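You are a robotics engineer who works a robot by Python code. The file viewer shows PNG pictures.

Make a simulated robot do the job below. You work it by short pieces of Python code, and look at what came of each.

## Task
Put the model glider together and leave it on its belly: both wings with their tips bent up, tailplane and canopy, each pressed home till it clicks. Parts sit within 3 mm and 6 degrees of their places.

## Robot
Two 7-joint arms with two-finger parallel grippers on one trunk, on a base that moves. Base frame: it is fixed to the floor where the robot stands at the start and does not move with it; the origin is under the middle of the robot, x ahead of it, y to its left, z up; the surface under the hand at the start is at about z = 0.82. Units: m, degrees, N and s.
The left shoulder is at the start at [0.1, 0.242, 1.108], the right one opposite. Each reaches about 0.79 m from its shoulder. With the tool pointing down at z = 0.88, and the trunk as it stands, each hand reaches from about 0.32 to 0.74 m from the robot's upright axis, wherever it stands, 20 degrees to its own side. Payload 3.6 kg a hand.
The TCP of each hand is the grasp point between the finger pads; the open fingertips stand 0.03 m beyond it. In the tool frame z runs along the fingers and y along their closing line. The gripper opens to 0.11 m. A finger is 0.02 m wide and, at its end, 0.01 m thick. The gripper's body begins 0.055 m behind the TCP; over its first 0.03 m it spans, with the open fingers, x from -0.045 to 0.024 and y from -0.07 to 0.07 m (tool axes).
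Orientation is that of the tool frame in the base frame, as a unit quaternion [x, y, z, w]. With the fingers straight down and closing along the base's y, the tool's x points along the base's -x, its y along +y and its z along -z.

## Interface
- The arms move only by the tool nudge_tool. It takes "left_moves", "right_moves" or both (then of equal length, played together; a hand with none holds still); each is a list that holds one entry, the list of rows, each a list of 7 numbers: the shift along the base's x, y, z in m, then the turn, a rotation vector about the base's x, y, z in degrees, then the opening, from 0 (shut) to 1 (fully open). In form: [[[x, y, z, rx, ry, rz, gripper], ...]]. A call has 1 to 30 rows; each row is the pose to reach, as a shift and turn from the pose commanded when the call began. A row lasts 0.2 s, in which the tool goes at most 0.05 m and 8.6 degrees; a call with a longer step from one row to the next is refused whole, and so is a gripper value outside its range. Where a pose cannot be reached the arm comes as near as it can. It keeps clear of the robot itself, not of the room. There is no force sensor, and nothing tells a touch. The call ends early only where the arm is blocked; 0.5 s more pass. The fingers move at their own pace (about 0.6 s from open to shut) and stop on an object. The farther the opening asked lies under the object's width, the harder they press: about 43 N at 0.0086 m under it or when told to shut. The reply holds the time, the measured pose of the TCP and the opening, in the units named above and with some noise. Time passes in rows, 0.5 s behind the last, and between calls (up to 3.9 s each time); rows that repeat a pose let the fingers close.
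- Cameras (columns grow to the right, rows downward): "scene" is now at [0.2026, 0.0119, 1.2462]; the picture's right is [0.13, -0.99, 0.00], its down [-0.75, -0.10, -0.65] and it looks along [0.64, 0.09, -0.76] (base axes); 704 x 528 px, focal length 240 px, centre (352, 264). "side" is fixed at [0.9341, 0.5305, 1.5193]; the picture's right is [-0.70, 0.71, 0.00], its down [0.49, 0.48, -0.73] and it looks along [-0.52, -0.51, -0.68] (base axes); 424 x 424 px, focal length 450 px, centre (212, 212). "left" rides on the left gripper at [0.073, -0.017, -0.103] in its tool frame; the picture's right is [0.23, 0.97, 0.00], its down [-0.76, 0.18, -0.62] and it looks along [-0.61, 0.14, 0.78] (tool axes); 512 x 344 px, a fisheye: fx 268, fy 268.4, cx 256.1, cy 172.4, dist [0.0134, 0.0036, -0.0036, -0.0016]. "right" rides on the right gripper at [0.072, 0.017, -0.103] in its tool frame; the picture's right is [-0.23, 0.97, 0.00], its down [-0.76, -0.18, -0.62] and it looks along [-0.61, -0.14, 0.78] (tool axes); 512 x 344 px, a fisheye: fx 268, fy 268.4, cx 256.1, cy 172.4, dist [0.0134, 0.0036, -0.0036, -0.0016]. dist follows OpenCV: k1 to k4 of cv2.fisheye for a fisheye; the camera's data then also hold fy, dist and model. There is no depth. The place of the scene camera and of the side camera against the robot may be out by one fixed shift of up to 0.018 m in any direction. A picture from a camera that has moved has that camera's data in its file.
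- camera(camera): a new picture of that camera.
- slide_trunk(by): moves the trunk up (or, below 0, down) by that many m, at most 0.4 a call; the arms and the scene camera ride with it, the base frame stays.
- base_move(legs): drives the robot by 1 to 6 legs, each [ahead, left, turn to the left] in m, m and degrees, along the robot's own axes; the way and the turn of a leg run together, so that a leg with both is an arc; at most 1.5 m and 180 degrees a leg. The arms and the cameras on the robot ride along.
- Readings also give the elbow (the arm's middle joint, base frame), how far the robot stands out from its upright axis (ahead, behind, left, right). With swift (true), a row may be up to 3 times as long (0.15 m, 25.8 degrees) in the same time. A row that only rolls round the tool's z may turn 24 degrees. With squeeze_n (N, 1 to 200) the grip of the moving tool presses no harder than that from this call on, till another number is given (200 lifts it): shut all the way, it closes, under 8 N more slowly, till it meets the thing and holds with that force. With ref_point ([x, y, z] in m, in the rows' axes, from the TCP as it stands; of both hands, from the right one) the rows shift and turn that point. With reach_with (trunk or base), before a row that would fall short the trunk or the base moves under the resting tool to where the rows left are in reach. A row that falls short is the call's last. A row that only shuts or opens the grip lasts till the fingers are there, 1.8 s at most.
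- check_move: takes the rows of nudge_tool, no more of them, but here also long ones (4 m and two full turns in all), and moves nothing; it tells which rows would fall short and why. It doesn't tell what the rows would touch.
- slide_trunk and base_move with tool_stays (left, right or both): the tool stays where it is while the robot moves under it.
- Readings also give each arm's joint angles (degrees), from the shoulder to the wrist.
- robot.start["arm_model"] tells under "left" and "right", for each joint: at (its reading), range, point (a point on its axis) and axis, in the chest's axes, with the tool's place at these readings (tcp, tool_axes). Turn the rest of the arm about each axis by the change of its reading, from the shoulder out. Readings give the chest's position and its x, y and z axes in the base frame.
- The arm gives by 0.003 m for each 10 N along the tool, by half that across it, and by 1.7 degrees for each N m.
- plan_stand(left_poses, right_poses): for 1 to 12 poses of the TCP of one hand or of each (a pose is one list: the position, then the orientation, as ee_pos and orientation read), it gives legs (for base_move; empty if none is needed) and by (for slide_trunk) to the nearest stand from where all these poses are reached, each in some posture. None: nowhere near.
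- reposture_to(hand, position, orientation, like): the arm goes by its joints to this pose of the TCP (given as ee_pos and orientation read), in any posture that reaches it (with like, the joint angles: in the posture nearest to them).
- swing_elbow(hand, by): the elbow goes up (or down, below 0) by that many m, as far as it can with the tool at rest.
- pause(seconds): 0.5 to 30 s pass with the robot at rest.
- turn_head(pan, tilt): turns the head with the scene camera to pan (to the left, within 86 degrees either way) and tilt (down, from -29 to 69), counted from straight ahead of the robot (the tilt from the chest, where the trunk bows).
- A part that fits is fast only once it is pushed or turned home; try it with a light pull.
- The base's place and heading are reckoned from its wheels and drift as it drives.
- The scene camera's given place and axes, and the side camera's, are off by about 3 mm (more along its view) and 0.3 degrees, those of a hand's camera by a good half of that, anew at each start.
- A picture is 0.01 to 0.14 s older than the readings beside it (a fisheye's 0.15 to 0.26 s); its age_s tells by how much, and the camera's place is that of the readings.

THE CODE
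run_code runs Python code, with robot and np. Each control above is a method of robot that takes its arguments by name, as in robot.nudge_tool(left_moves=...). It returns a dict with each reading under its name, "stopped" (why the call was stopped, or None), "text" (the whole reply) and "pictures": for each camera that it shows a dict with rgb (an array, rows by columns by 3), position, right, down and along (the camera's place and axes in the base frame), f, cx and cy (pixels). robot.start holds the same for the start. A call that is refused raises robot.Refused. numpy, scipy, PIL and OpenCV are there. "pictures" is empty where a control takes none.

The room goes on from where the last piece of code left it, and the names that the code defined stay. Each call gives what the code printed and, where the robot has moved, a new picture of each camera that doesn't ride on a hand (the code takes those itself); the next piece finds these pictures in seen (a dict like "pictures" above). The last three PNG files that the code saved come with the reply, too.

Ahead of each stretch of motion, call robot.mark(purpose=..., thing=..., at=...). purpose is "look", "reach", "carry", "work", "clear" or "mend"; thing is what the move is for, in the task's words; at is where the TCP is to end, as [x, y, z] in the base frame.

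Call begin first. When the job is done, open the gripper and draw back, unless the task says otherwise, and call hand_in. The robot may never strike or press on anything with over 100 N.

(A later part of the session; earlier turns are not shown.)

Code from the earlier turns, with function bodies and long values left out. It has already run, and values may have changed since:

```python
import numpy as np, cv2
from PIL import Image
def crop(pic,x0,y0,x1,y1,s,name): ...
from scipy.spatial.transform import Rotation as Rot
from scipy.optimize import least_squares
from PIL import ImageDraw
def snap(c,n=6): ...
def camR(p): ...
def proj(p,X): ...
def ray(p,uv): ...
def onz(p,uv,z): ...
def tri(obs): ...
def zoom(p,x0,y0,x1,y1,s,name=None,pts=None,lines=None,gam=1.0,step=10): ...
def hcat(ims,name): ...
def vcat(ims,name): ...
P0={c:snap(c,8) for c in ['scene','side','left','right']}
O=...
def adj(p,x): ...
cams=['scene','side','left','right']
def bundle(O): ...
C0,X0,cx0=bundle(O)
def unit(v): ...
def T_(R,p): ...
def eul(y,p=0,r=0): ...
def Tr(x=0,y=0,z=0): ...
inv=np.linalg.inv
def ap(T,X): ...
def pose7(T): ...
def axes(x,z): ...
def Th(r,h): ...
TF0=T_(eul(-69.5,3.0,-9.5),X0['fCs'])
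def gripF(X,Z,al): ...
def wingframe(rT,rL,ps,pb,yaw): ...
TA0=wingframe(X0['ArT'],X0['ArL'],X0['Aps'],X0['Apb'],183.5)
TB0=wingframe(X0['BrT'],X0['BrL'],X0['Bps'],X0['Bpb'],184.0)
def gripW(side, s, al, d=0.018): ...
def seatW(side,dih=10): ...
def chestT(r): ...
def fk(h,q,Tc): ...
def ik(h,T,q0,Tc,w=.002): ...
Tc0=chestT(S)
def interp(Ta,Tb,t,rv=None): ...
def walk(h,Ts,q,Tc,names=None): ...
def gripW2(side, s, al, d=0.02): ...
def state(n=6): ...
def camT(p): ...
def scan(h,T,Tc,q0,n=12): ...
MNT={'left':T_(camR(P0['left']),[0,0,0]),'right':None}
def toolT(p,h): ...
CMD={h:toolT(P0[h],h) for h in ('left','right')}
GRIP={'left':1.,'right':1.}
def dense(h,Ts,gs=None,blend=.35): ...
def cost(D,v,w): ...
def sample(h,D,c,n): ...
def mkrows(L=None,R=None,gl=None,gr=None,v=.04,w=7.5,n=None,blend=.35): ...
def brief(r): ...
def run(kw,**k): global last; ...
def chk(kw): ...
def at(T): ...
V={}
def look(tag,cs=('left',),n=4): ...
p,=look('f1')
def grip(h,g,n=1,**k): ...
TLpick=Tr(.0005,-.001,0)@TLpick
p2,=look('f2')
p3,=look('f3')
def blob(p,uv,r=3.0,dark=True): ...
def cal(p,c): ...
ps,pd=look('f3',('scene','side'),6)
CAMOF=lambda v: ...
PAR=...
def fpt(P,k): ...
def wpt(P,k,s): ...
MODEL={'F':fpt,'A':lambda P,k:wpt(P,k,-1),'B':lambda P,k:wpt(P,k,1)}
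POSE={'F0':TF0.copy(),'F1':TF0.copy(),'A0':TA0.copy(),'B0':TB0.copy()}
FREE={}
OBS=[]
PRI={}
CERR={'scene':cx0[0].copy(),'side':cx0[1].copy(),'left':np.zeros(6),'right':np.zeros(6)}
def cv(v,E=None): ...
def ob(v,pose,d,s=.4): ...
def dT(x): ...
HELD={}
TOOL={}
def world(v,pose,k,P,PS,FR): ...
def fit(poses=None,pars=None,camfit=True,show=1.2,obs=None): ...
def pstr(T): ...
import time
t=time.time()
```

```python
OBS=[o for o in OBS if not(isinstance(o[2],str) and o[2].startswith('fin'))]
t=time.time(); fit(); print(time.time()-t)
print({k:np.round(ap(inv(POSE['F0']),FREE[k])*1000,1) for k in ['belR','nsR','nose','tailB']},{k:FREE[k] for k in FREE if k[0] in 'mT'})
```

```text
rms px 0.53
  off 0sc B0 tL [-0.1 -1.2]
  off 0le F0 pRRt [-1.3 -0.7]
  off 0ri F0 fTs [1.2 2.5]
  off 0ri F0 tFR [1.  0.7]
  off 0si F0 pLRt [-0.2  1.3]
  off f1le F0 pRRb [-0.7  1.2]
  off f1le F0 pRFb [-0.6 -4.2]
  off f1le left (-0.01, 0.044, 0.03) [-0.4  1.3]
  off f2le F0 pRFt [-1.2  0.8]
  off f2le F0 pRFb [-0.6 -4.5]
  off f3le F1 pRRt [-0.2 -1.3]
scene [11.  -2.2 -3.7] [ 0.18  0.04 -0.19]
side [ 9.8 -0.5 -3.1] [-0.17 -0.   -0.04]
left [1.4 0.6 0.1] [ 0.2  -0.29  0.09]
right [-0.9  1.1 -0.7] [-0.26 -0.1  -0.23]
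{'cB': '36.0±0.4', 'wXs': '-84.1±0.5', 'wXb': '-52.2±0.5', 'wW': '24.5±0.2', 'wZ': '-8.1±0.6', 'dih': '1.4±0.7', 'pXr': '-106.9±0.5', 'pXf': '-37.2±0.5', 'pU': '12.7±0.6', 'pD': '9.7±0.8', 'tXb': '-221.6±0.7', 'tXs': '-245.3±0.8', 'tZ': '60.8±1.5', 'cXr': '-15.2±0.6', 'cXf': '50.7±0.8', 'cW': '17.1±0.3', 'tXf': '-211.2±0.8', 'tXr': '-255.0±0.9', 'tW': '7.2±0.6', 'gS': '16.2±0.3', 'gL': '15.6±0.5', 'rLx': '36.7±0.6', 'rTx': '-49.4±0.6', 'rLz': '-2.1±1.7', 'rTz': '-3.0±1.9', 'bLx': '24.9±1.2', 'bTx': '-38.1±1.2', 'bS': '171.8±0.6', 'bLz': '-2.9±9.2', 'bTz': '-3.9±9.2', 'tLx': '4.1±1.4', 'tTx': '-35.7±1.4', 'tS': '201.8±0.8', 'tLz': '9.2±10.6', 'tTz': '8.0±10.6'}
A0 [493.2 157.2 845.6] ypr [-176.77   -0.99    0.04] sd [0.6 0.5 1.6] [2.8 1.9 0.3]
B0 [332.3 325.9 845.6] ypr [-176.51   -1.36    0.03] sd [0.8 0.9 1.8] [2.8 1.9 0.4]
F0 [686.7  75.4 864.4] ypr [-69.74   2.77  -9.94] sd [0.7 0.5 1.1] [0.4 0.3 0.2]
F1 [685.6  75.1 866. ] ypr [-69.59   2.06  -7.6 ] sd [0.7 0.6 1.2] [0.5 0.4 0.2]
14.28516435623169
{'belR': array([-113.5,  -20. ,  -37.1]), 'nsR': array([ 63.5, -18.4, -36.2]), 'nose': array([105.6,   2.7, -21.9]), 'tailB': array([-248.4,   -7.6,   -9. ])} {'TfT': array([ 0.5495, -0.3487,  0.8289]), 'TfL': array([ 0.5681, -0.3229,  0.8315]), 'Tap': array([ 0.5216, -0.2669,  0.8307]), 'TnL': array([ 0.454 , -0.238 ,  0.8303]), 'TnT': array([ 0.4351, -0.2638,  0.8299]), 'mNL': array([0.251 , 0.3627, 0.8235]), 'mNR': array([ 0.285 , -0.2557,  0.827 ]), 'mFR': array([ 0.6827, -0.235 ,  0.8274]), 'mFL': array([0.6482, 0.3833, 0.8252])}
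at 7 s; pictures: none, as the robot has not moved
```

```python
OBS=[o for o in OBS if not(o[2]=='pRFb' and o[0] in('f1le','f2le')) and not(o[0]=='0ri' and o[2]=='fTs')]
def ortho(p,z,x0=.24,x1=.76,y0=-.38,y1=.42,s=1600):
    xs=x1-np.arange(int((x1-x0)*s))/s; ys=y1-np.arange(int((y1-y0)*s))/s
    X,Y=np.meshgrid(xs,ys,indexing='ij'); uv=proj(p,np.c_[X.ravel(),Y.ravel(),np.full(X.size,z)]).astype(np.float32)
    im=Image.fromarray(cv2.remap(p['rgb'],uv[:,0].reshape(X.shape),uv[:,1].reshape(X.shape),cv2.INTER_CUBIC)); d=ImageDraw.Draw(im)
    f=lambda P:((y1-P[1])*s,(x1-P[0])*s)
    for x in np.arange(np.ceil(x0*20)/20,x1,.05): d.text((2,f((x,0))[1]-5),'- %.2f'%x,fill=(255,255,0))
    for y in np.arange(np.ceil(y0*20)/20,y1,.05): d.text((f((0,y))[0],2),'| %.2f'%y,fill=(255,255,0))
    return im,d,f
FOUT=np.array([[.105,0,0],[.09,.012,0],[.064,.02,0],[-.03,.022,0],[-.113,.022,0],[-.15,.013,0],[-.25,.006,0],[-.25,-.006,0],[-.15,-.013,0],[-.113,-.022,0],[-.03,-.022,0],[.064,-.02,0],[.09,-.012,0],[.105,0,0]])
def wout(s): return np.array([wpt(PAR,k,s) for k in ['rL','bL','tL','tT','bT','rT','rL']])
def seatW(side): return T_(np.eye(3),[(PAR['wXs']+PAR['wXb'])/2,side*PAR['wW'],PAR['wZ']])
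TF1=T_(eul(-135),[.465,.005,.8645]); TF2=T_(eul(168),[.445,-.02,.8645])
im,d,f=ortho(cv('0sc'),.842)
for T,col,ss in ((TF1,(0,255,0),[1]),(TF2,(255,0,255),[1,-1])):
    d.line([f(x) for x in ap(T,FOUT)],fill=col)
    for s_ in ss: d.line([f(x) for x in ap(T@seatW(s_),wout(s_))],fill=col)
    for s_ in (1,-1): d.line([f(x) for x in ap(T,np.array([[-.01,.022,0],[.015,.022,0],[.015,.045,0],[-.01,.045,0],[-.01,.022,0]])*[1,s_,1])],fill=col)
im.save('a.png')
def box(lo,hi,T):
    c=[[x,y,z] for x in (lo[0],hi[0]) for y in (lo[1],hi[1]) for z in (lo[2],hi[2])]
    return [ap(T,[c[i],c[j]]) for i in range(8) for j in range(i) if bin(i^j).count('1')==1]
TL0=toolT(P0['left'],'left')
Ls=box([-.014,-.058,-.072],[.014,.058,-.055],TL0)+box([-.024,-.056,-.11],[.024,.056,-.072],TL0)+box([-.018,-.018,-.026],[.018,.018,0],camT(P0['left']))+box([-.045,-.015,-.1],[-.024,.015,-.065],TL0)
hcat([zoom(cv('0sc'),0,0,240,200,3,lines=Ls,step=20),zoom(cv('0si'),255,60,375,200,5,lines=Ls,step=20)],'b.png')
```

```text
at 7 s; pictures: a.png, b.png
```

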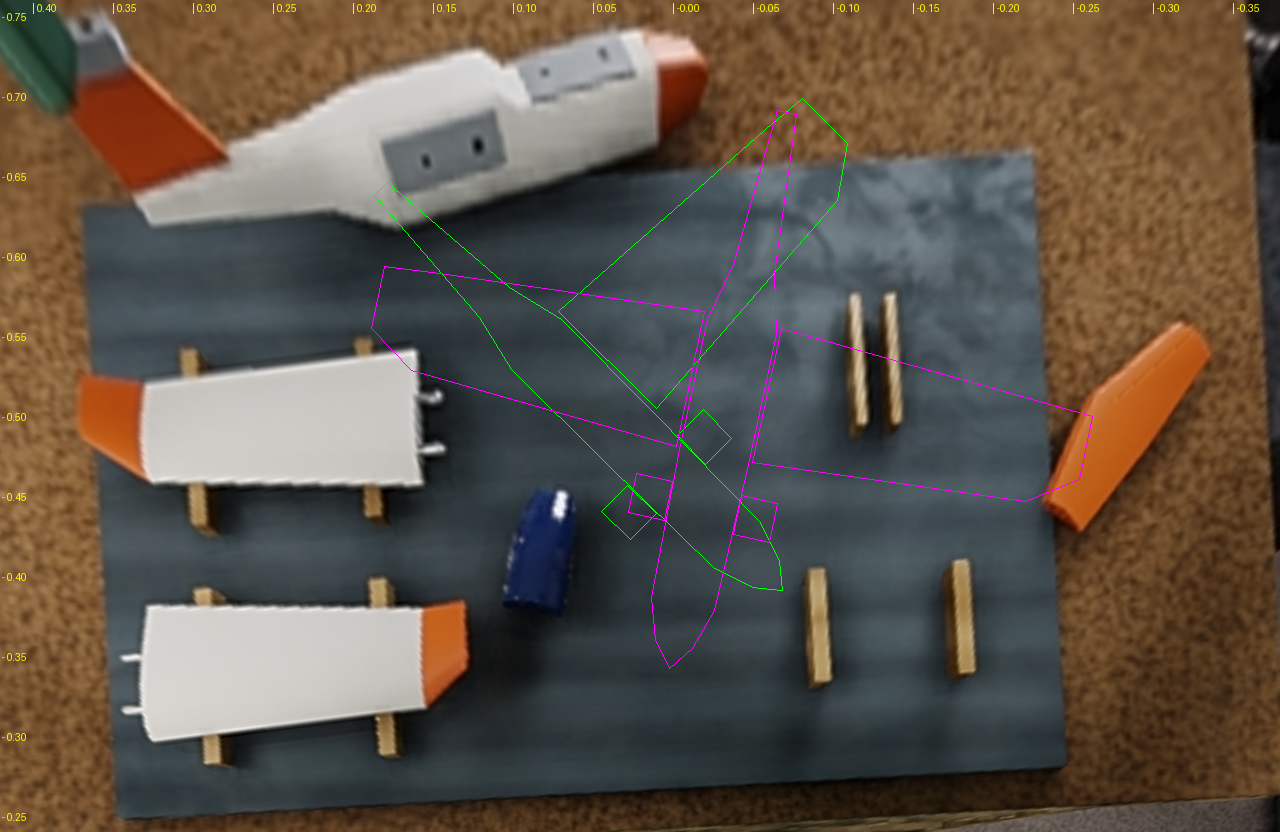

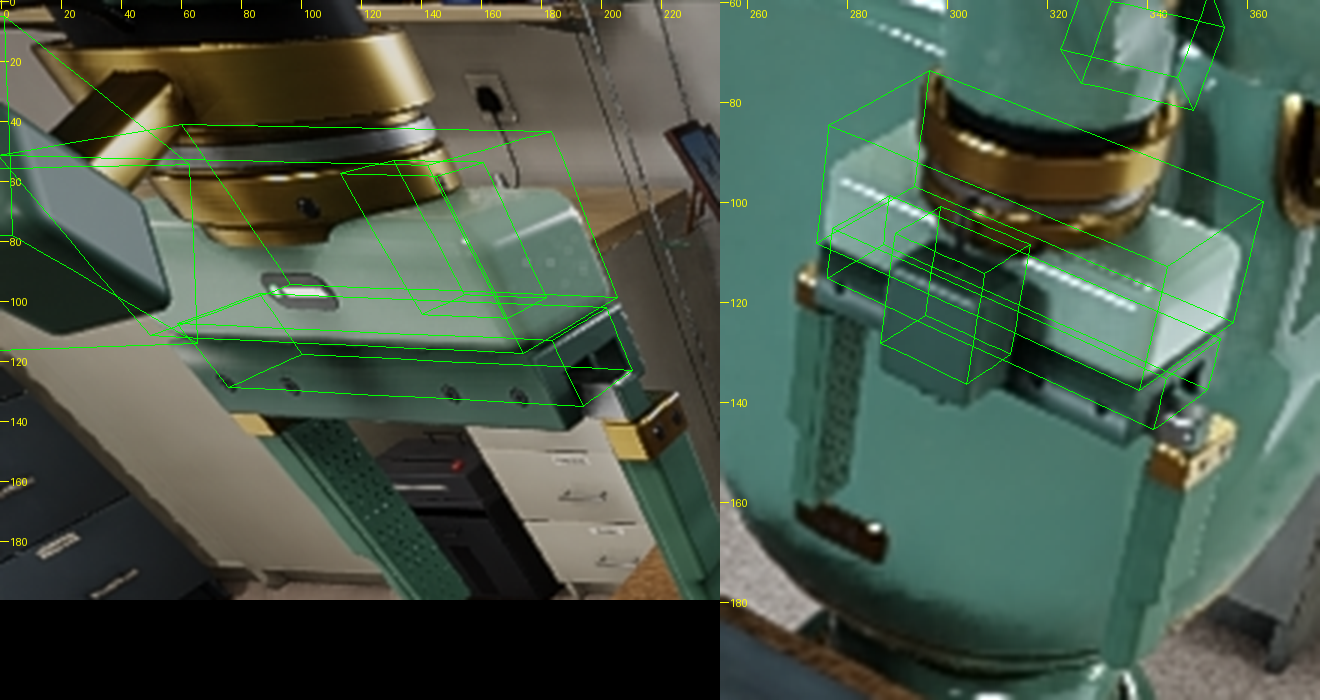

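```python
TL=toolT(p3,'left'); GC=inv(TL)@POSE['F1']   # fuselage in the left tool frame
TF1=T_(eul(-135),[.465,.004,.8645])
TLset=TF1@inv(GC); print(pstr(TLset))
GF=gripF(.013,-.001,30)
Rwait=TF1@GF@Tr(0,0,-.10)
Rmid=interp(CMD['right'],Rwait,.5); Rmid[:3,3]=[.41,-.10,1.07]
kw=mkrows(L=[Tr(-.005,0,.045)@CMD['left'],Tr(0,0,.04)@TLset,Tr(0,0,.008)@TLset],R=[Rmid,Rwait],gr=[.8,.7],blend=[(.5,.15),(.15,.5)])
c=chk(kw)
q=walk('right',[Rmid,Rwait,TF1@GF],np.array(last['right_joint angles']),Tc0)
```

```text
[509.6  52.2 872.7] ypr [ 45.14  -0.88 172.56]
rows 20 | every row is in reach
right 0 [124.  43. -85. 122. -96.  96. -62.] err 0.0/0.0 elb [ 0.33 -0.43  1.2 ] wr [ 0.4  -0.16  1.25]
right 1 [ 103.   35.  -88.  134. -140.   88.   32.] err 0.0/0.0 elb [ 0.37 -0.4   1.11] wr [ 0.35 -0.11  1.11]
right 2 [  93.   28.  -95.  121. -150.   80.   32.] err 0.0/0.0 elb [ 0.38 -0.36  1.05] wr [ 0.39 -0.07  1.03]
at 7 s; pictures: scene, side
```

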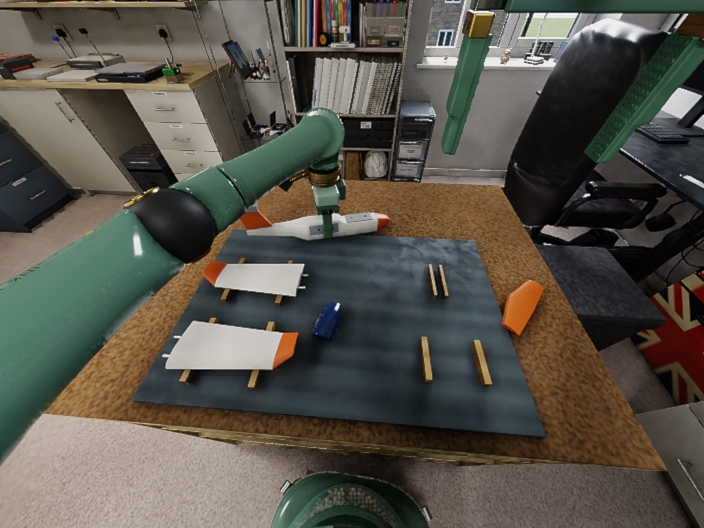

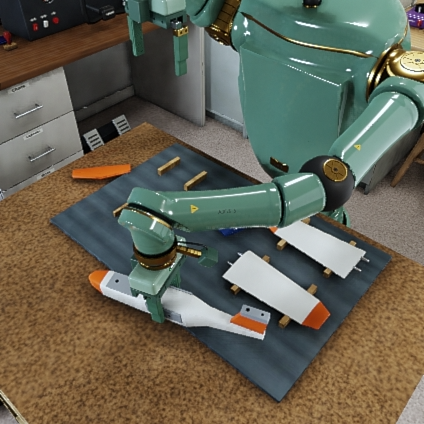

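```python
robot.mark(purpose='carry',thing='fuselage',at=at(TLset))
r=run(kw)
pl,pr,ps,pd=look('g1',('left','right','scene','side'))
for h,pp in (('left',pl),('right',pr)): TOOL[('g1',h)]=toolT(pp,h); print(h,(toolT(pp,h)[:3,3]-CMD[h][:3,3])*1000)
Tf=toolT(pl,'left')@GC
KF=['fCs','fCb','fTb','fTs','fRb','fRs','fLb','fLs','pRRt','pRFt','pLRt','pLFt','cFR','cFL','cRR','cRL']
def fpts(T,ks=KF): return ap(T,[fpt(PAR,k) for k in ks])
zoom(cv('g1le'),100,0,420,230,4,'a.png',pts=fpts(Tf),step=20)
zoom(cv('g1ri'),60,0,460,230,3,'b.png',pts=fpts(Tf),step=20)
```

```text
t 11.9 stopped None chest [0.0796, -0.0005, 1.1126] base [-0.0036, -0.0003, -0.1]
left [0.5103 0.0533 0.8796] err mm [ 0.7  1.1 -1.1] deg [0.02 0.25 0.03] gap 0.0512 q [76.3, 19.3, -64.0, 100.2, 109.7, -129.5, -18.0] elb [0.3773, 0.3194, 0.9859]
right [ 0.4195 -0.0419  0.9496] err mm [-1.  -1.4 -0.5] deg [ 0.13 -0.06  0.07] gap 0.0781 q [104.1, 35.1, -89.9, 134.6, -139.1, 86.6, 33.1] elb [0.3706, -0.3981, 1.1139]
left [-0.7516  0.1321  1.0897]
right [-0.0771 -0.2589  0.5246]
at 12 s; pictures: scene, side, a.png, b.png
```

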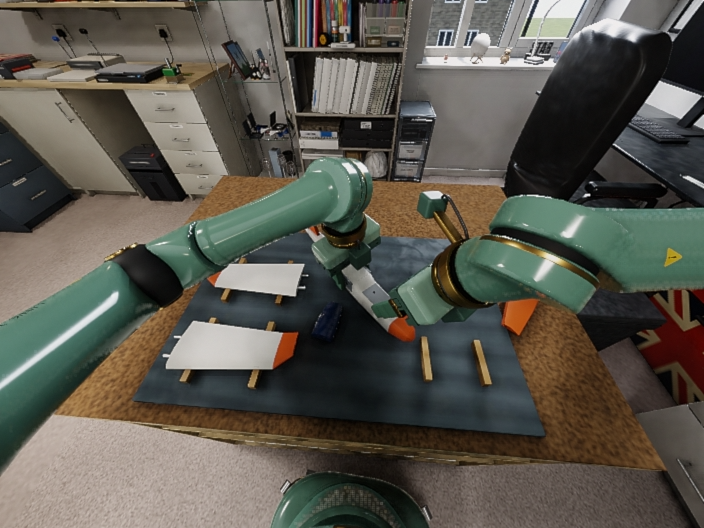

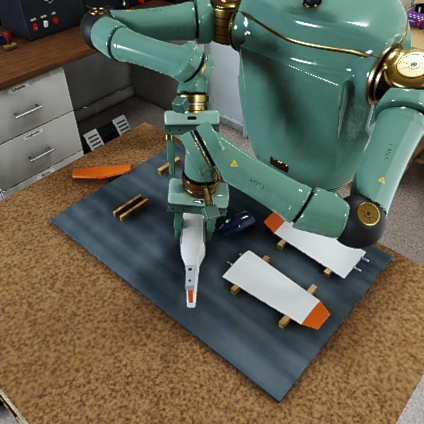

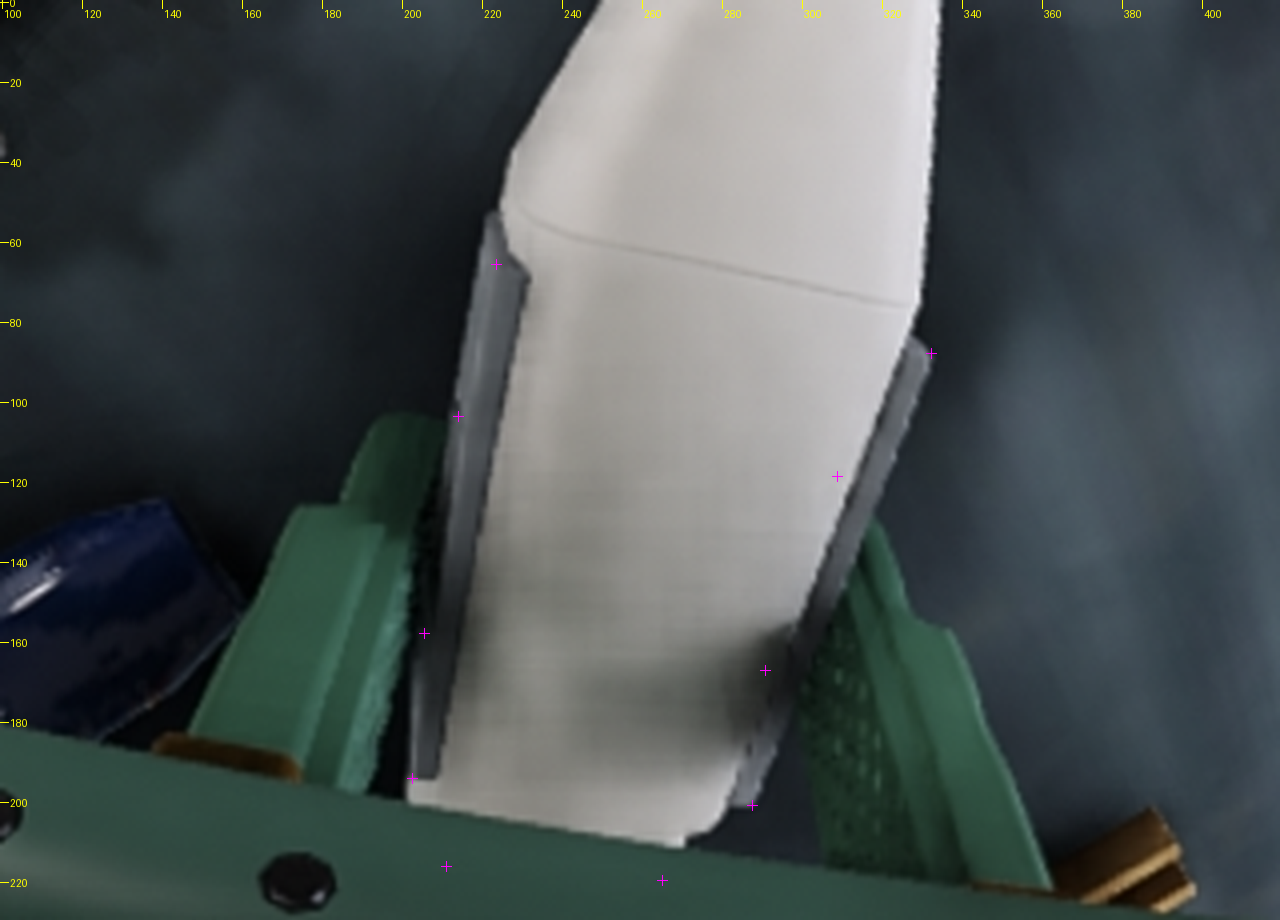

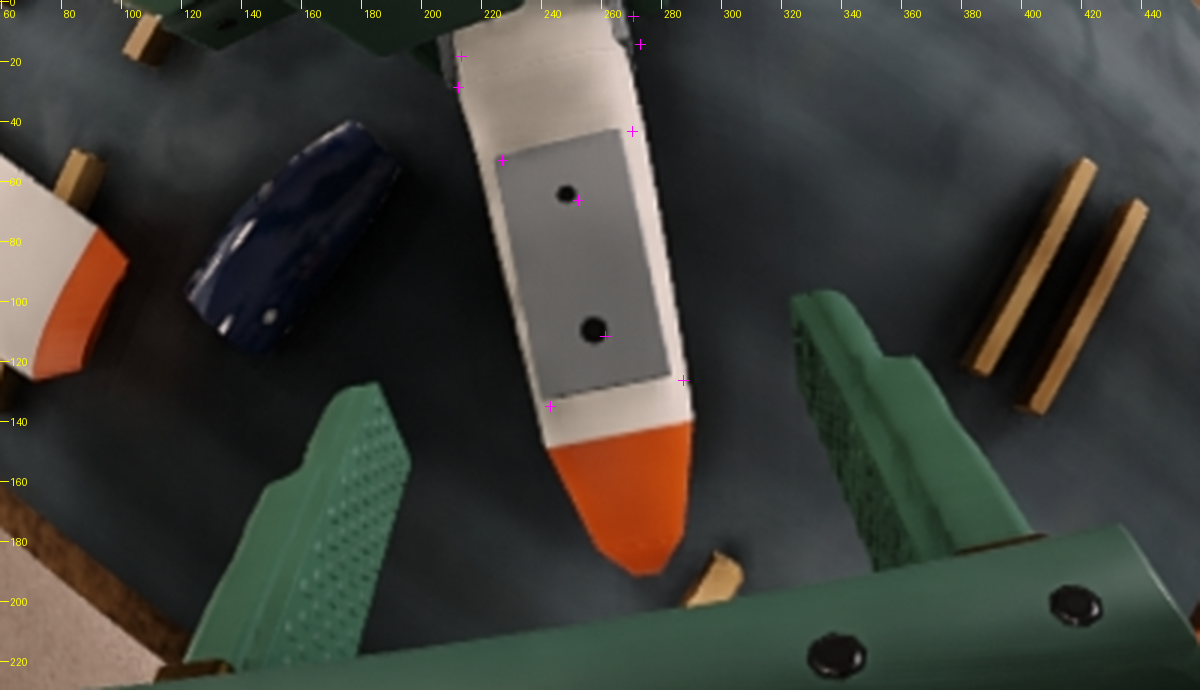

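```python
hcat([zoom(cv('g1ri'),200,0,300,200,5,gam=1.0),zoom(cv('g1si'),170,200,215,315,9),zoom(cv('g1sc'),350,275,425,350,6)],'a.png')
POSE['F2']=Tf.copy()
ob('g1ri','F2',{'fCs':blob(pr,(248,64),5),'fCb':blob(pr,(257,109),6.5)},.25)
ob('g1le','F2',{'pRRb':(221.5,52.5),'pRRt':(223.7,67),'pRFt':(202.3,194.5),'pLRt':(332.3,88.7),'pLFt':(288,200.8)},.5)
print(proj(cv('g1si'),fpts(Tf,['fTb','fTs'])),proj(cv('g1sc'),fpts(Tf,['fCs','fCb'])))
```

```text
[[190.2553 268.0761]
 [189.8725 279.2919]] [[373.1593 292.1496]
 [386.5169 305.6052]]
at 12 s; pictures: a.png
```

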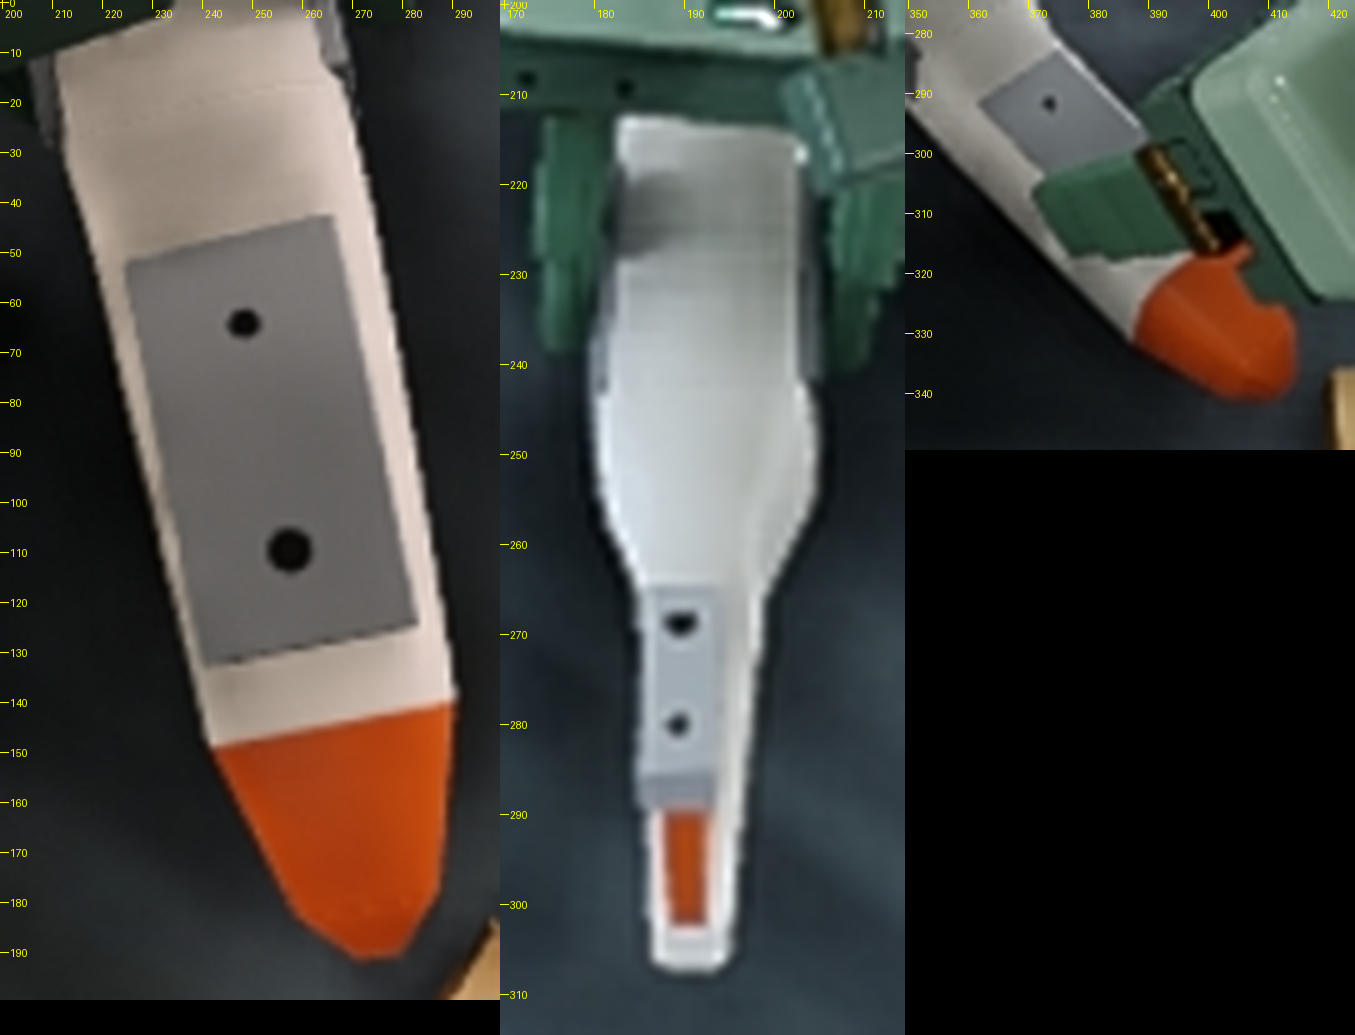

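```python
ob('g1ri','F2',{'cRR':(224.4,51.7),'cRL':(266.2,42.2),'cFR':(240.2,133),'cFL':(283.4,124.3)},.4)
ob('g1si','F2',{'fTb':blob(pd,(189.6,268.6),3),'fTs':blob(pd,(189.4,280),2.6)},.25)
ob('g1sc','F2',{'fCs':blob(ps,(373.5,291.6),2.6)},.25); ob('g1sc','F2',{'cRR':(361.5,291.7),'cRL':(374,283)},.5)
ob('g1ri','right',{(.01,-.0385,.03):(185.5,127.2),(-.01,-.0385,.03):(196.5,153.8),(.01,.0385,.03):(323.2,98.5)},1.2)
ob('g1ri','B0',{'tT':(102.2,86.5),'bT':(92,75.5),'tL':(86.3,122.5)},.7)
PRI['A0']=lambda T,P,PS:[T[2,1]/.002,(P['bLz']-P['rLz'])/.002]
fit()
```

```text
rms px 0.43
  off 0sc None TfL [-1.3  0.1]
  off 0le F0 pRRt [-1.5 -0.5]
  off 0le F0 pRFb [1.3 0.4]
  off 0ri F0 tFR [1.1 0.9]
  off 0si F0 pLRt [-0.4  1.2]
  off f1le F0 pRFt [-1.  -1.1]
  off f1le F0 pLRt [-1.2 -0.2]
  off f1le F0 pLFt [-0.6 -1.9]
  off f1le left (-0.01, 0.044, 0.03) [-0.5  1.5]
  off f2le F0 pRFt [-1.3  0.6]
  off g1ri right (0.01, 0.0385, 0.03) [-2.9 -0.2]
scene [12.4 -0.9 -3.3] [ 0.17  0.07 -0.13]
side [ 9.1 -1.2 -5.3] [-0.16  0.2   0.02]
left [ 1.   0.2 -0.6] [ 0.07 -0.16  0.03]
right [0.6 0.3 0.5] [-0.32  0.03 -0.24]
{'cB': '35.6±0.3', 'wXs': '-83.3±0.4', 'wXb': '-51.6±0.4', 'wW': '24.2±0.2', 'wZ': '-8.5±0.6', 'dih': '0.9±0.6', 'pXr': '-105.9±0.4', 'pXf': '-37.4±0.5', 'pU': '12.9±0.6', 'pD': '11.2±0.6', 'tXb': '-220.5±0.5', 'tXs': '-244.2±0.5', 'tZ': '60.1±1.2', 'cXr': '-14.6±0.3', 'cXf': '50.1±0.3', 'cW': '16.5±0.2', 'tXf': '-210.1±0.7', 'tXr': '-253.7±0.8', 'tW': '7.3±0.6', 'gS': '16.1±0.3', 'gL': '15.5±0.4', 'rLx': '36.6±0.6', 'rTx': '-49.2±0.6', 'rLz': '-2.4±1.5', 'rTz': '-2.9±1.8', 'bLx': '24.7±1.2', 'bTx': '-37.7±1.2', 'bS': '170.9±0.5', 'bLz': '-3.1±1.4', 'bTz': '-3.8±1.6', 'tLx': '4.3±1.3', 'tTx': '-35.4±1.4', 'tS': '200.8±0.5', 'tLz': '8.9±1.2', 'tTz': '8.0±1.5'}
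A0 [492.9 157.8 847.9] ypr [-176.69   -1.25    0.01] sd [0.5 0.5 1. ] [0.1 1.9 0.3]
B0 [332.4 325.4 848.5] ypr [-176.58   -1.35    0.32] sd [0.7 0.7 1.2] [0.4 1.8 0.4]
F0 [685.7  76.8 866.5] ypr [-69.67   2.86 -10.01] sd [0.4 0.3 0.8] [0.4 0.3 0.1]
F1 [684.8  76.4 868.1] ypr [-69.47   2.07  -7.58] sd [0.4 0.4 0.8] [0.5 0.3 0.2]
F2 [464.8   5.4 875.7] ypr [-134.95   -0.4    -0.78] sd [0.3 0.3 0.8] [0.4 0.3 0.1]
at 12 s; pictures: none, as the robot has not moved
```

```python
print({k:FREE[k] for k in FREE if k[0]=='m'})
zmat=np.mean([FREE[k][2] for k in FREE if k[0]=='m']); Zb=(zmat-ap(POSE['F0'],[-.045,0,0])[2])/.984; print(zmat,Zb)
TF1=T_(eul(-135),np.r_[POSE['F2'][:2,3],zmat-Zb])
TLset=TF1@inv(POSE['F2'])@CMD['left']; print(pstr(TLset),pstr(CMD['left']))
r=run(mkrows(L=[TLset],v=.004))
robot.mark(purpose='clear',thing='fuselage',at=at(TLset))
r=grip('left',.66)
pl,pr,ps,pd=look('g2',('left','right','scene','side'))
for h,pp in (('left',pl),('right',pr)): TOOL[('g2',h)]=toolT(pp,h); print(h,(toolT(pp,h)[:3,3]-CMD[h][:3,3])*1000)
hcat([zoom(cv('g2le'),180,0,360,230,4,pts=fpts(TF1),step=20),zoom(cv('g2ri'),190,0,320,230,4,pts=fpts(TF1),step=20)],'a.png')
```

```text
{'mNL': array([0.2516, 0.3618, 0.8266]), 'mNR': array([ 0.2861, -0.2526,  0.8303]), 'mFR': array([ 0.6819, -0.2317,  0.8296]), 'mFL': array([0.6468, 0.3832, 0.8276])}
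0.8285504976637732 -0.04088480388105021
[509.6  52.2 874.9] ypr [ 45.11  -1.27 171.78] [509.6  52.2 880.7] ypr [ 45.14  -0.88 172.56]
t 13.0 stopped None chest [0.0792, -0.0004, 1.1127] base [-0.0036, -0.0003, -0.1]
left [0.5086 0.0523 0.8754] err mm [-1.   0.1  0.5] deg [-0.03  0.33  0.13] gap 0.0509 q [75.0, 19.6, -63.6, 101.2, 107.5, -128.7, -18.7] elb [0.374, 0.3204, 0.9825]
right [ 0.4192 -0.0418  0.9498] err mm [-1.3 -1.3 -0.3] deg [ 0.03 -0.11  0.04] gap 0.0781 q [104.1, 35.1, -89.9, 134.6, -139.1, 86.6, 33.0] elb [0.3706, -0.3981, 1.1139]
t 13.6 stopped None chest [0.0794, -0.0006, 1.1126] base [-0.0036, -0.0003, -0.1]
left [0.5075 0.0521 0.8749] err mm [-2.1 -0.1  0. ] deg [-0.03  0.33  0.13] gap 0.0719 q [74.8, 19.6, -63.6, 101.2, 107.4, -128.6, -18.7] elb [0.3733, 0.322, 0.9786]
right [ 0.4192 -0.0419  0.9498] err mm [-1.3 -1.4 -0.3] deg [ 0.13 -0.06  0.07] gap 0.0781 q [104.1, 35.1, -89.9, 134.6, -139.1, 86.7, 33.0] elb [0.3706, -0.3981, 1.1139]
left [-2.0371  0.7818 -0.5174]
right [-0.267  -0.3712  0.6226]
at 14 s; pictures: scene, side, a.png
```

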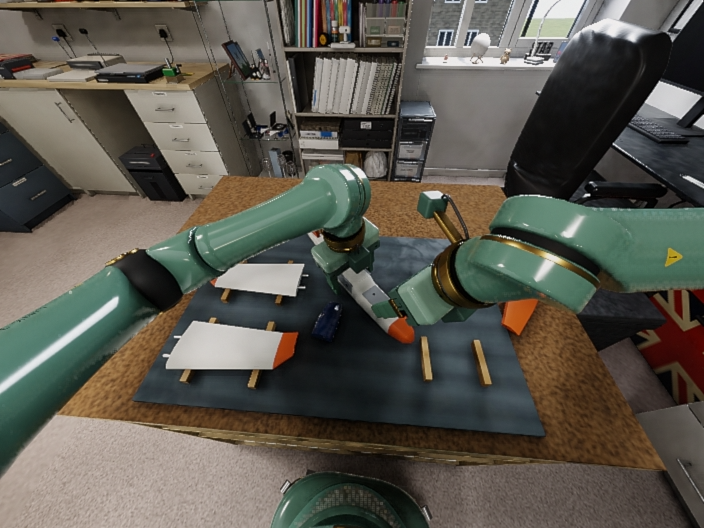

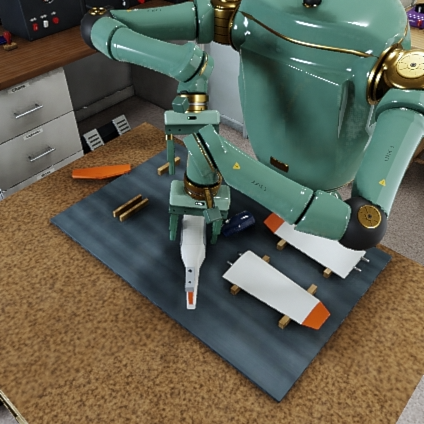

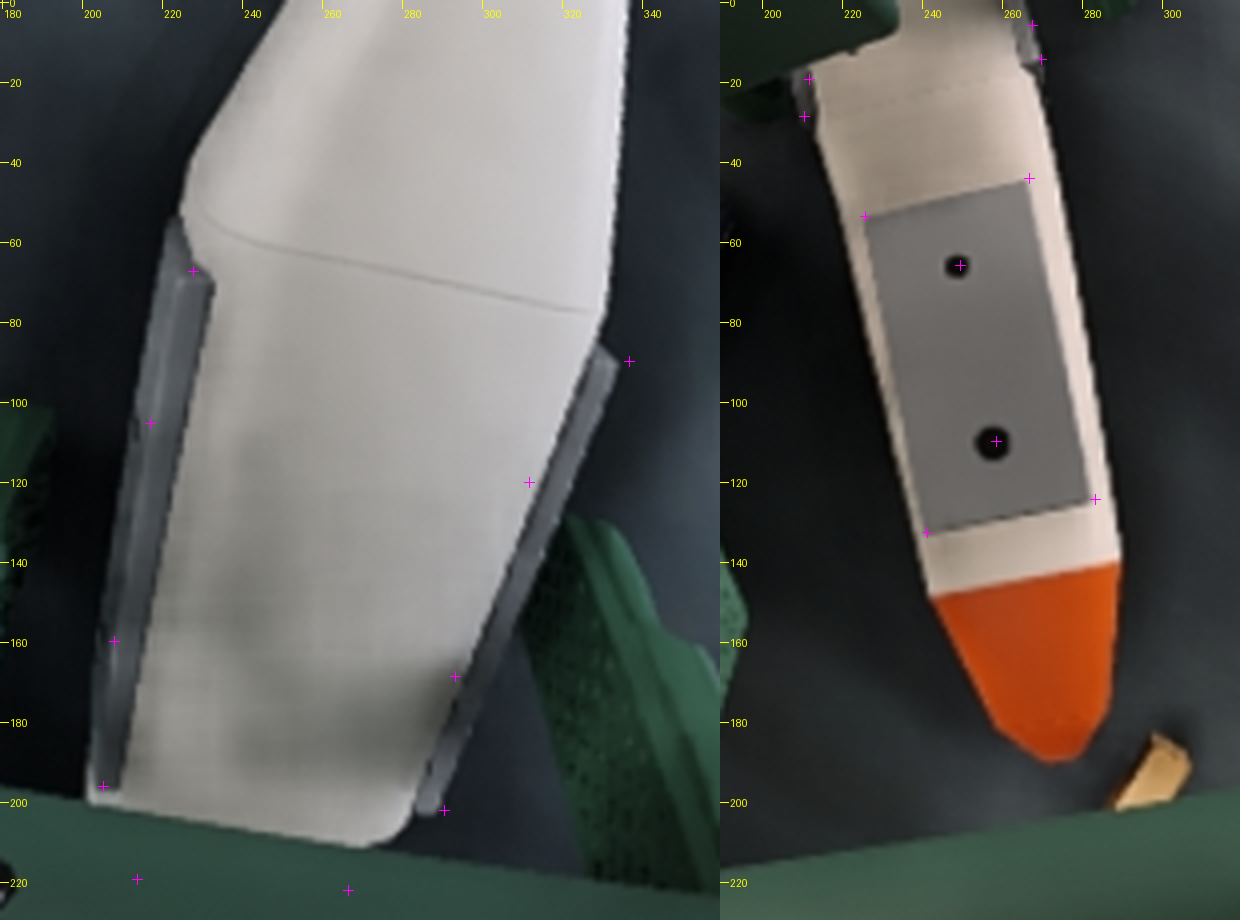

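```python
POSE['F3']=TF1.copy()
ob('g2ri','F3',{'fCs':blob(pr,(248,66),5),'fCb':blob(pr,(257,110),6.5)},.25)
ob('g2si','F3',{'fTb':blob(pd,(190.5,270.5),3),'fTs':blob(pd,(190.3,282),2.6)},.25)
ob('g2sc','F3',{'fCs':blob(ps,(373.3,293.5),2.6)},.25)
print(OBS[-3:])
ob('g2le','F3',{'pLRt':(333.8,90),'pLFt':(288.6,202.8),'pRFt':(202.5,196.8)},.6)
fit(['F3'],[],False)
for X,al in ((.016,30),(.016,34),(.013,32)):
    T=TF1@gripF(X,-.005,al)@MNT['right']; q=dict(P0['right']); q['position']=T[:3,3]; q['right'],q['down'],q['along']=T[:3,:3].T
    print(X,al,np.round(proj(q,ap(TF1,[[-.0833,.03,-.0085],[-.0516,.03,-.0085],[-.0833,-.03,-.0085],[-.0516,-.03,-.0085]]))).tolist())
TB0=T_(eul(183.4),POSE['B0'][:3,3]); GB=gripW2(1,.016,15,.019); TLB=TB0@GB
up=Tr(0,0,.065)@CMD['left']
preB=Tr(.012,0,.045)@TLB
mid=interp(up,preB,.5); mid[:3,3]=[.44,.19,.95]
kw=mkrows(L=[up,mid,preB],gl=[.66,.9,1],blend=[(.3,.3),(.5,.5)]); chk(kw)
chk(mkrows(L=[up,mid,preB,Tr(0,0,.02)@TLB,TLB],gl=[.66,.9,1,1,1]))
```

```text
[('g2si', 'F3', 'fTb', array([189.7017, 270.3821]), 0.25), ('g2si', 'F3', 'fTs', array([189.3486, 281.651 ]), 0.25), ('g2sc', 'F3', 'fCs', array([373.4293, 293.7161]), 0.25)]
rms px 0.65
  off g2le F3 pRFt [1.7 1.2]
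F3 [464.1   5.7 870. ] ypr [-134.94   -0.2    -1.57] sd [0.2 0.1 0.7] [0.9 0.2 0.2]
0.016 30 [[275.0, -34.0], [289.0, 16.0], [168.0, -4.0], [175.0, 45.0]]
0.016 34 [[276.0, -27.0], [289.0, 20.0], [173.0, 1.0], [179.0, 48.0]]
0.013 32 [[276.0, -26.0], [290.0, 23.0], [171.0, 3.0], [178.0, 51.0]]
rows 21 | every row is in reach
rows 22 | every row is in reach
at 14 s; pictures: scene, side
```

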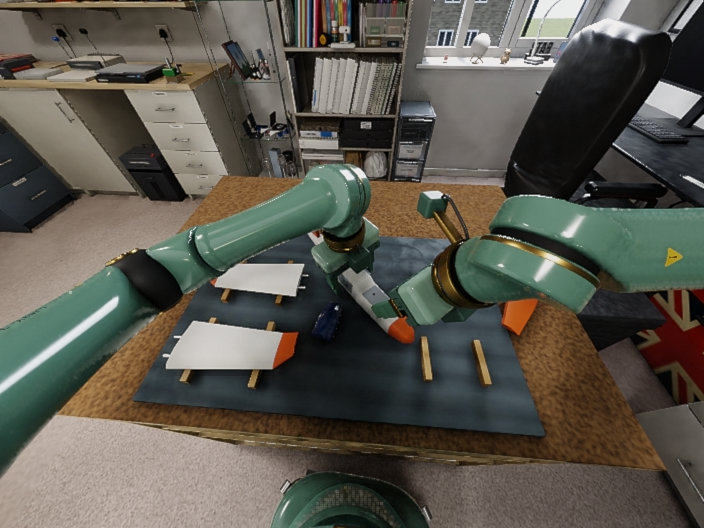

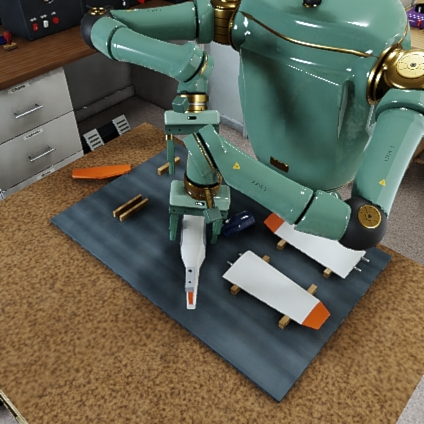

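```python
pl2,pr2=look('g3',('left','right'))
for h,a,b in (('left',pl,pl2),('right',pr,pr2)):
    print(h,(b['position']-a['position'])*1000,a['age_s'],b['age_s'],np.abs(a['rgb'].astype(int)-b['rgb']).mean())
def shift(a,b,x0,y0,x1,y1):
    A=a['rgb'][y0:y1,x0:x1].mean(2).astype(np.float32); B=b['rgb'][y0:y1,x0:x1].mean(2).astype(np.float32)
    w=np.eye(2,3,dtype=np.float32); cv2.findTransformECC(A,B,w,cv2.MOTION_TRANSLATION); return w[:,2]
print(shift(pl,pl2,210,30,345,110),shift(pr,pr2,215,30,300,150))
x=[robot.camera(camera='left')['pictures']['left'] for i in range(4)]
print([(q['age_s'],np.abs(q['rgb'].astype(int)-x[0]['rgb']).mean()) for q in x])
```

```text
left [0. 0. 0.] 0.198 0.198 3.7589158642199614
right [0. 0. 0.] 0.17 0.17 1.557403327882752
[ 0.0001 -0.003 ] [-0.      0.0039]
[(0.198, np.float64(0.0)), (0.198, np.float64(1.8979889625726745)), (0.198, np.float64(14.458632358284884)), (0.198, np.float64(1.097175539001938))]
at 14 s; pictures: none, as the robot has not moved
```

```python
def sample(h,D,c,n):
    k=np.arange(n); sp=np.minimum(np.minimum(1,(k+1)/2.),np.interp(n-1-k,[0,1,2,3],[.12,.45,.8,1])); s=np.cumsum(sp)/sp.sum()*c[-1]; rows=[]
    for x in s:
        i=min(max(np.searchsorted(c,x),1),len(c)-1); t=np.clip((x-c[i-1])/(c[i]-c[i-1]),0,1)
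        T=interp(D[i-1][0],D[i][0],t); g=D[i-1][1]*(1-t)+D[i][1]*t
        rv=Rot.from_matrix(T[:3,:3]@CMD[h][:3,:3].T).as_rotvec(degrees=True)
        rows.append([float(u) for u in np.r_[T[:3,3]-CMD[h][:3,3],rv,np.clip(g,0,1)]])
    return rows
def mkrows(L=None,R=None,gl=None,gr=None,v=.04,w=7.8,n=None,blend=.35):
    Ds={h:dense(h,Ts,g,blend) for h,Ts,g in (('left',L,gl),('right',R,gr)) if Ts is not None}
    cs={h:cost(D,v,w) for h,D in Ds.items()}
    if n is None: n=int(np.ceil(max(c[-1] for c in cs.values())+2.13))
    return {h+'_moves':[sample(h,Ds[h],cs[h],n)] for h in Ds}
def look(tag,cs=('left',),n=4):
    for c in cs:
        V[tag+c[0:2]]=snap(c,n)
        if c in('left','right'):
            TOOL[(tag,c)]=toolT(V[tag+c[:2]],c); T=TOOL[(tag,c)]
            print(tag,c,'tool-cmd mm',np.round((T[:3,3]-CMD[c][:3,3])*1000,1),'deg',np.round(Rot.from_matrix(T[:3,:3]@CMD[c][:3,:3].T).as_rotvec(degrees=True),2))
    return [V[tag+c[0:2]] for c in cs]
TF1=T_(eul(-135),POSE['F3'][:3,3])
GF=gripF(.014,-.005,31); TRhold=TF1@GF
kw=mkrows(L=[up,mid,preB],gl=[.66,.9,1],blend=[(.3,.3),(.5,.5)])
n=len(kw['left_moves'][0])
kr=mkrows(R=[TRhold],gr=[.62],n=n-9)['right_moves'][0]
kw['right_moves']=[[[0,0,0,0,0,0,GRIP['right']]]*9+kr]
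chk(kw)
robot.mark(purpose='reach',thing='left wing, and fuselage with the other hand',at=at(TLB))
r=run(kw)
pl,pr,ps,pd=look('h1',('left','right','scene','side'))
KW=['rL','rT','bL','bT','tL','tT','ps','pb']
def wpts(T,s,ks=KW): return ap(T,[wpt(PAR,k,s) for k in ks])
def fing(T,gap): return [ap(T,[[.01,s*gap/2,0],[.01,s*gap/2,.03],[-.01,s*gap/2,.03],[-.01,s*gap/2,0]]) for s in(1,-1)]
zoom(cv('h1le'),60,0,460,230,3,'a.png',pts=wpts(POSE['B0'],1),lines=fing(TLB,.11),step=20)
zoom(cv('h1ri'),100,0,420,230,4,'b.png',pts=fpts(TF1),step=20)
```

```text
rows 21 | every row is in reach
t 18.4 stopped None chest [0.0802, 0.0012, 1.1134] base [-0.0036, -0.0003, -0.1]
left [0.3505 0.3047 0.9113] err mm [-1.1 -0.2 -0.5] deg [-0.13  0.11  0.05] gap 0.1091 q [81.3, 67.5, -70.1, 141.1, 137.8, -143.7, -138.8] elb [0.2362, 0.5186, 1.0672]
right [ 0.4542 -0.0049  0.8649] err mm [ 0.  -0.7 -0.1] deg [-0.08  0.3   0.19] gap 0.0681 q [93.1, 27.9, -96.6, 122.3, -150.8, 78.6, 34.4] elb [0.3831, -0.3632, 1.0601]
h1 left tool-cmd mm [-1.   0.1  0.4] deg [ 0.02  0.11 -0.13]
h1 right tool-cmd mm [-1.7 -0.6  0.3] deg [-0.18  0.18  0.33]
at 18 s; pictures: scene, side, a.png, b.png
```

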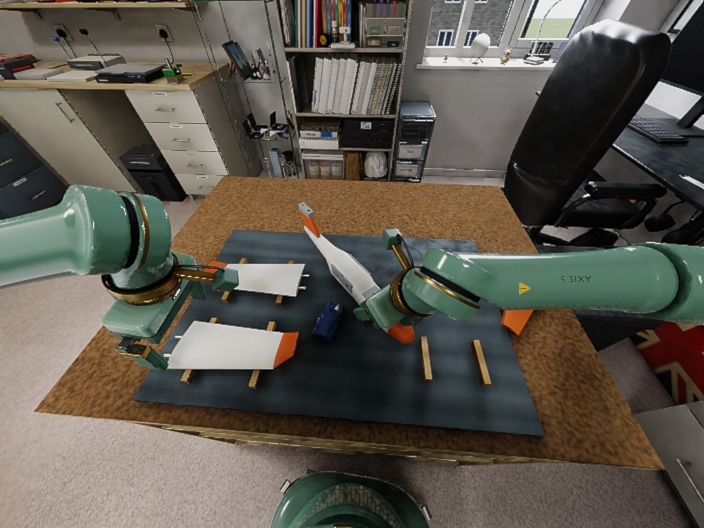

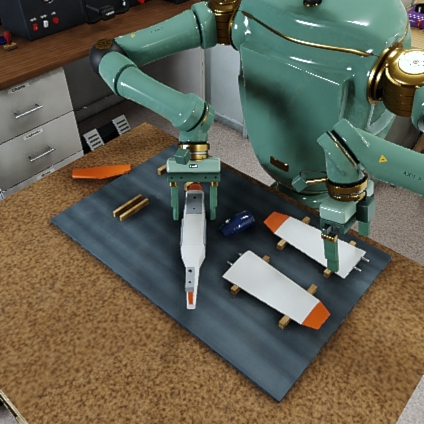

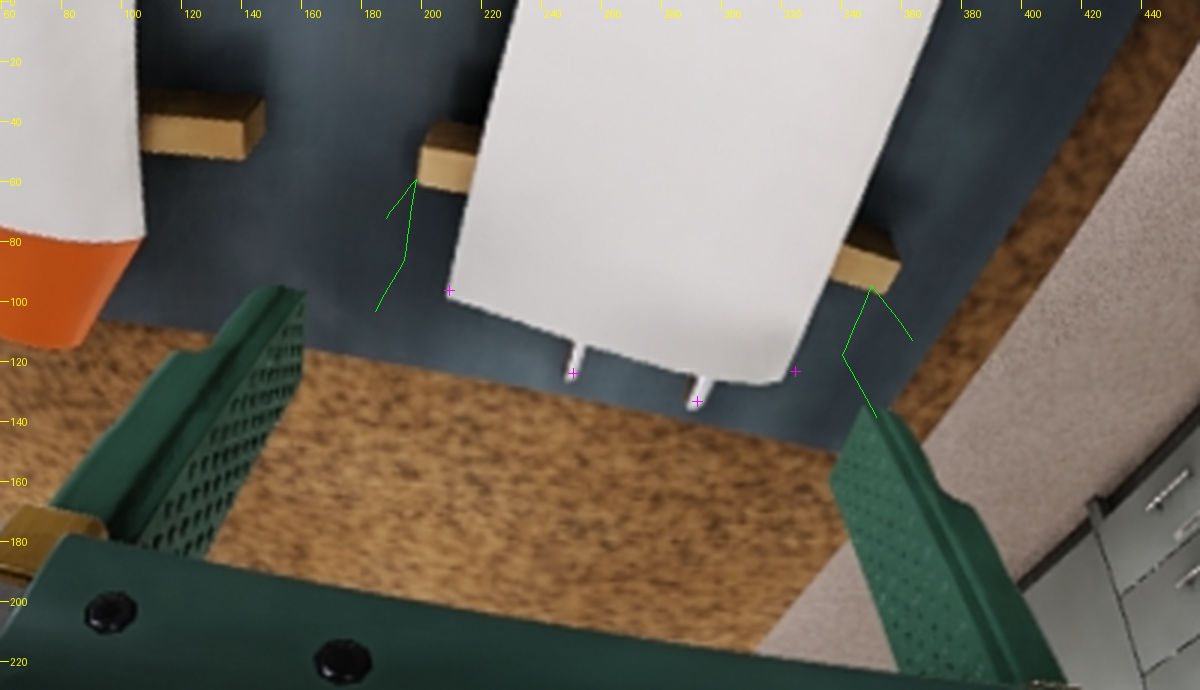

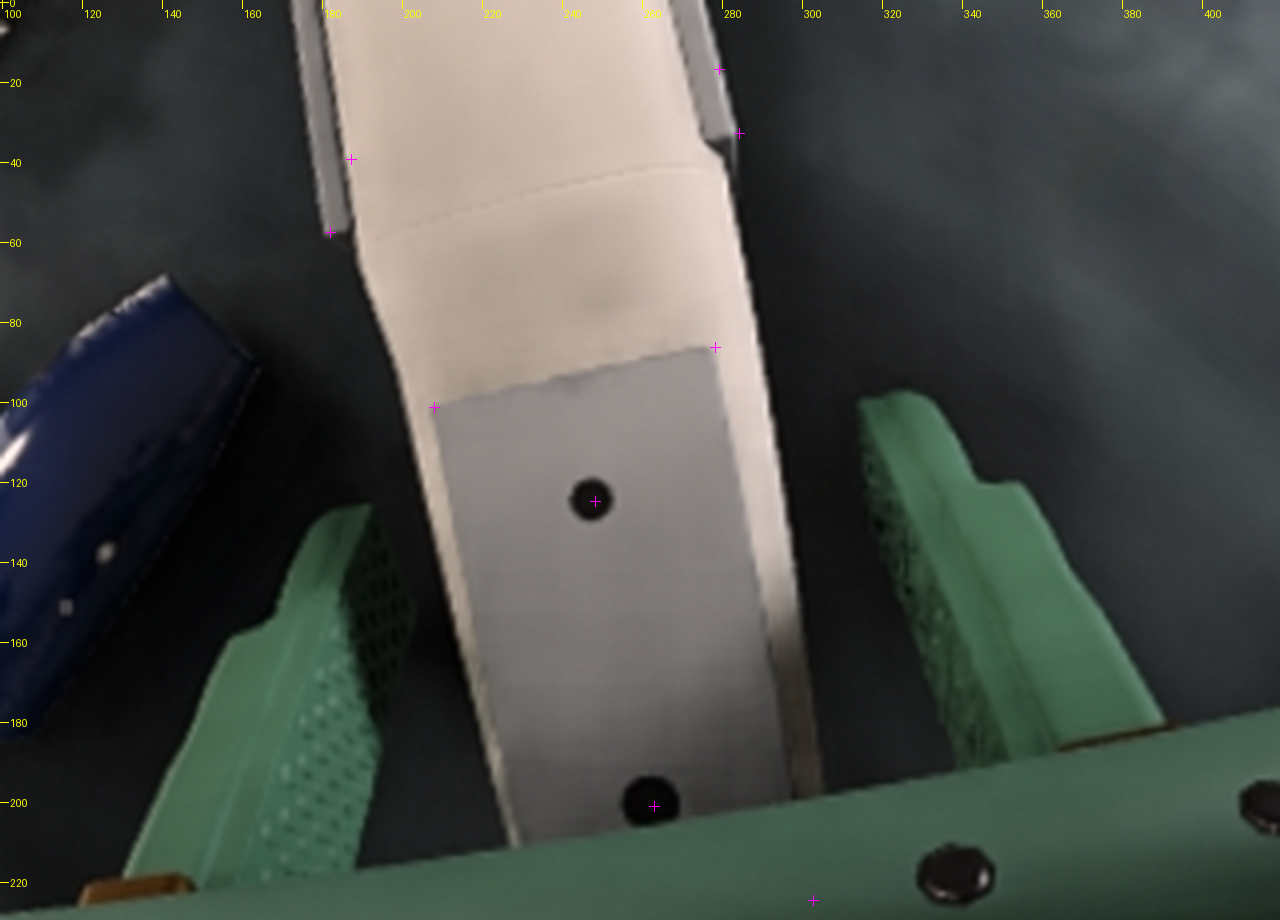

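```python
zoom(cv('h1le'),190,30,370,150,8,'a.png')
hcat([zoom(cv('h1sc'),290,195,385,310,7),zoom(cv('h1si'),165,180,220,315,6)],'b.png')
hcat([zoom(cv('h1ri'),165,20,225,115,8),zoom(cv('h1ri'),250,5,310,100,8)],'c.png')
```

```text
at 18 s; pictures: a.png, b.png, c.png
```

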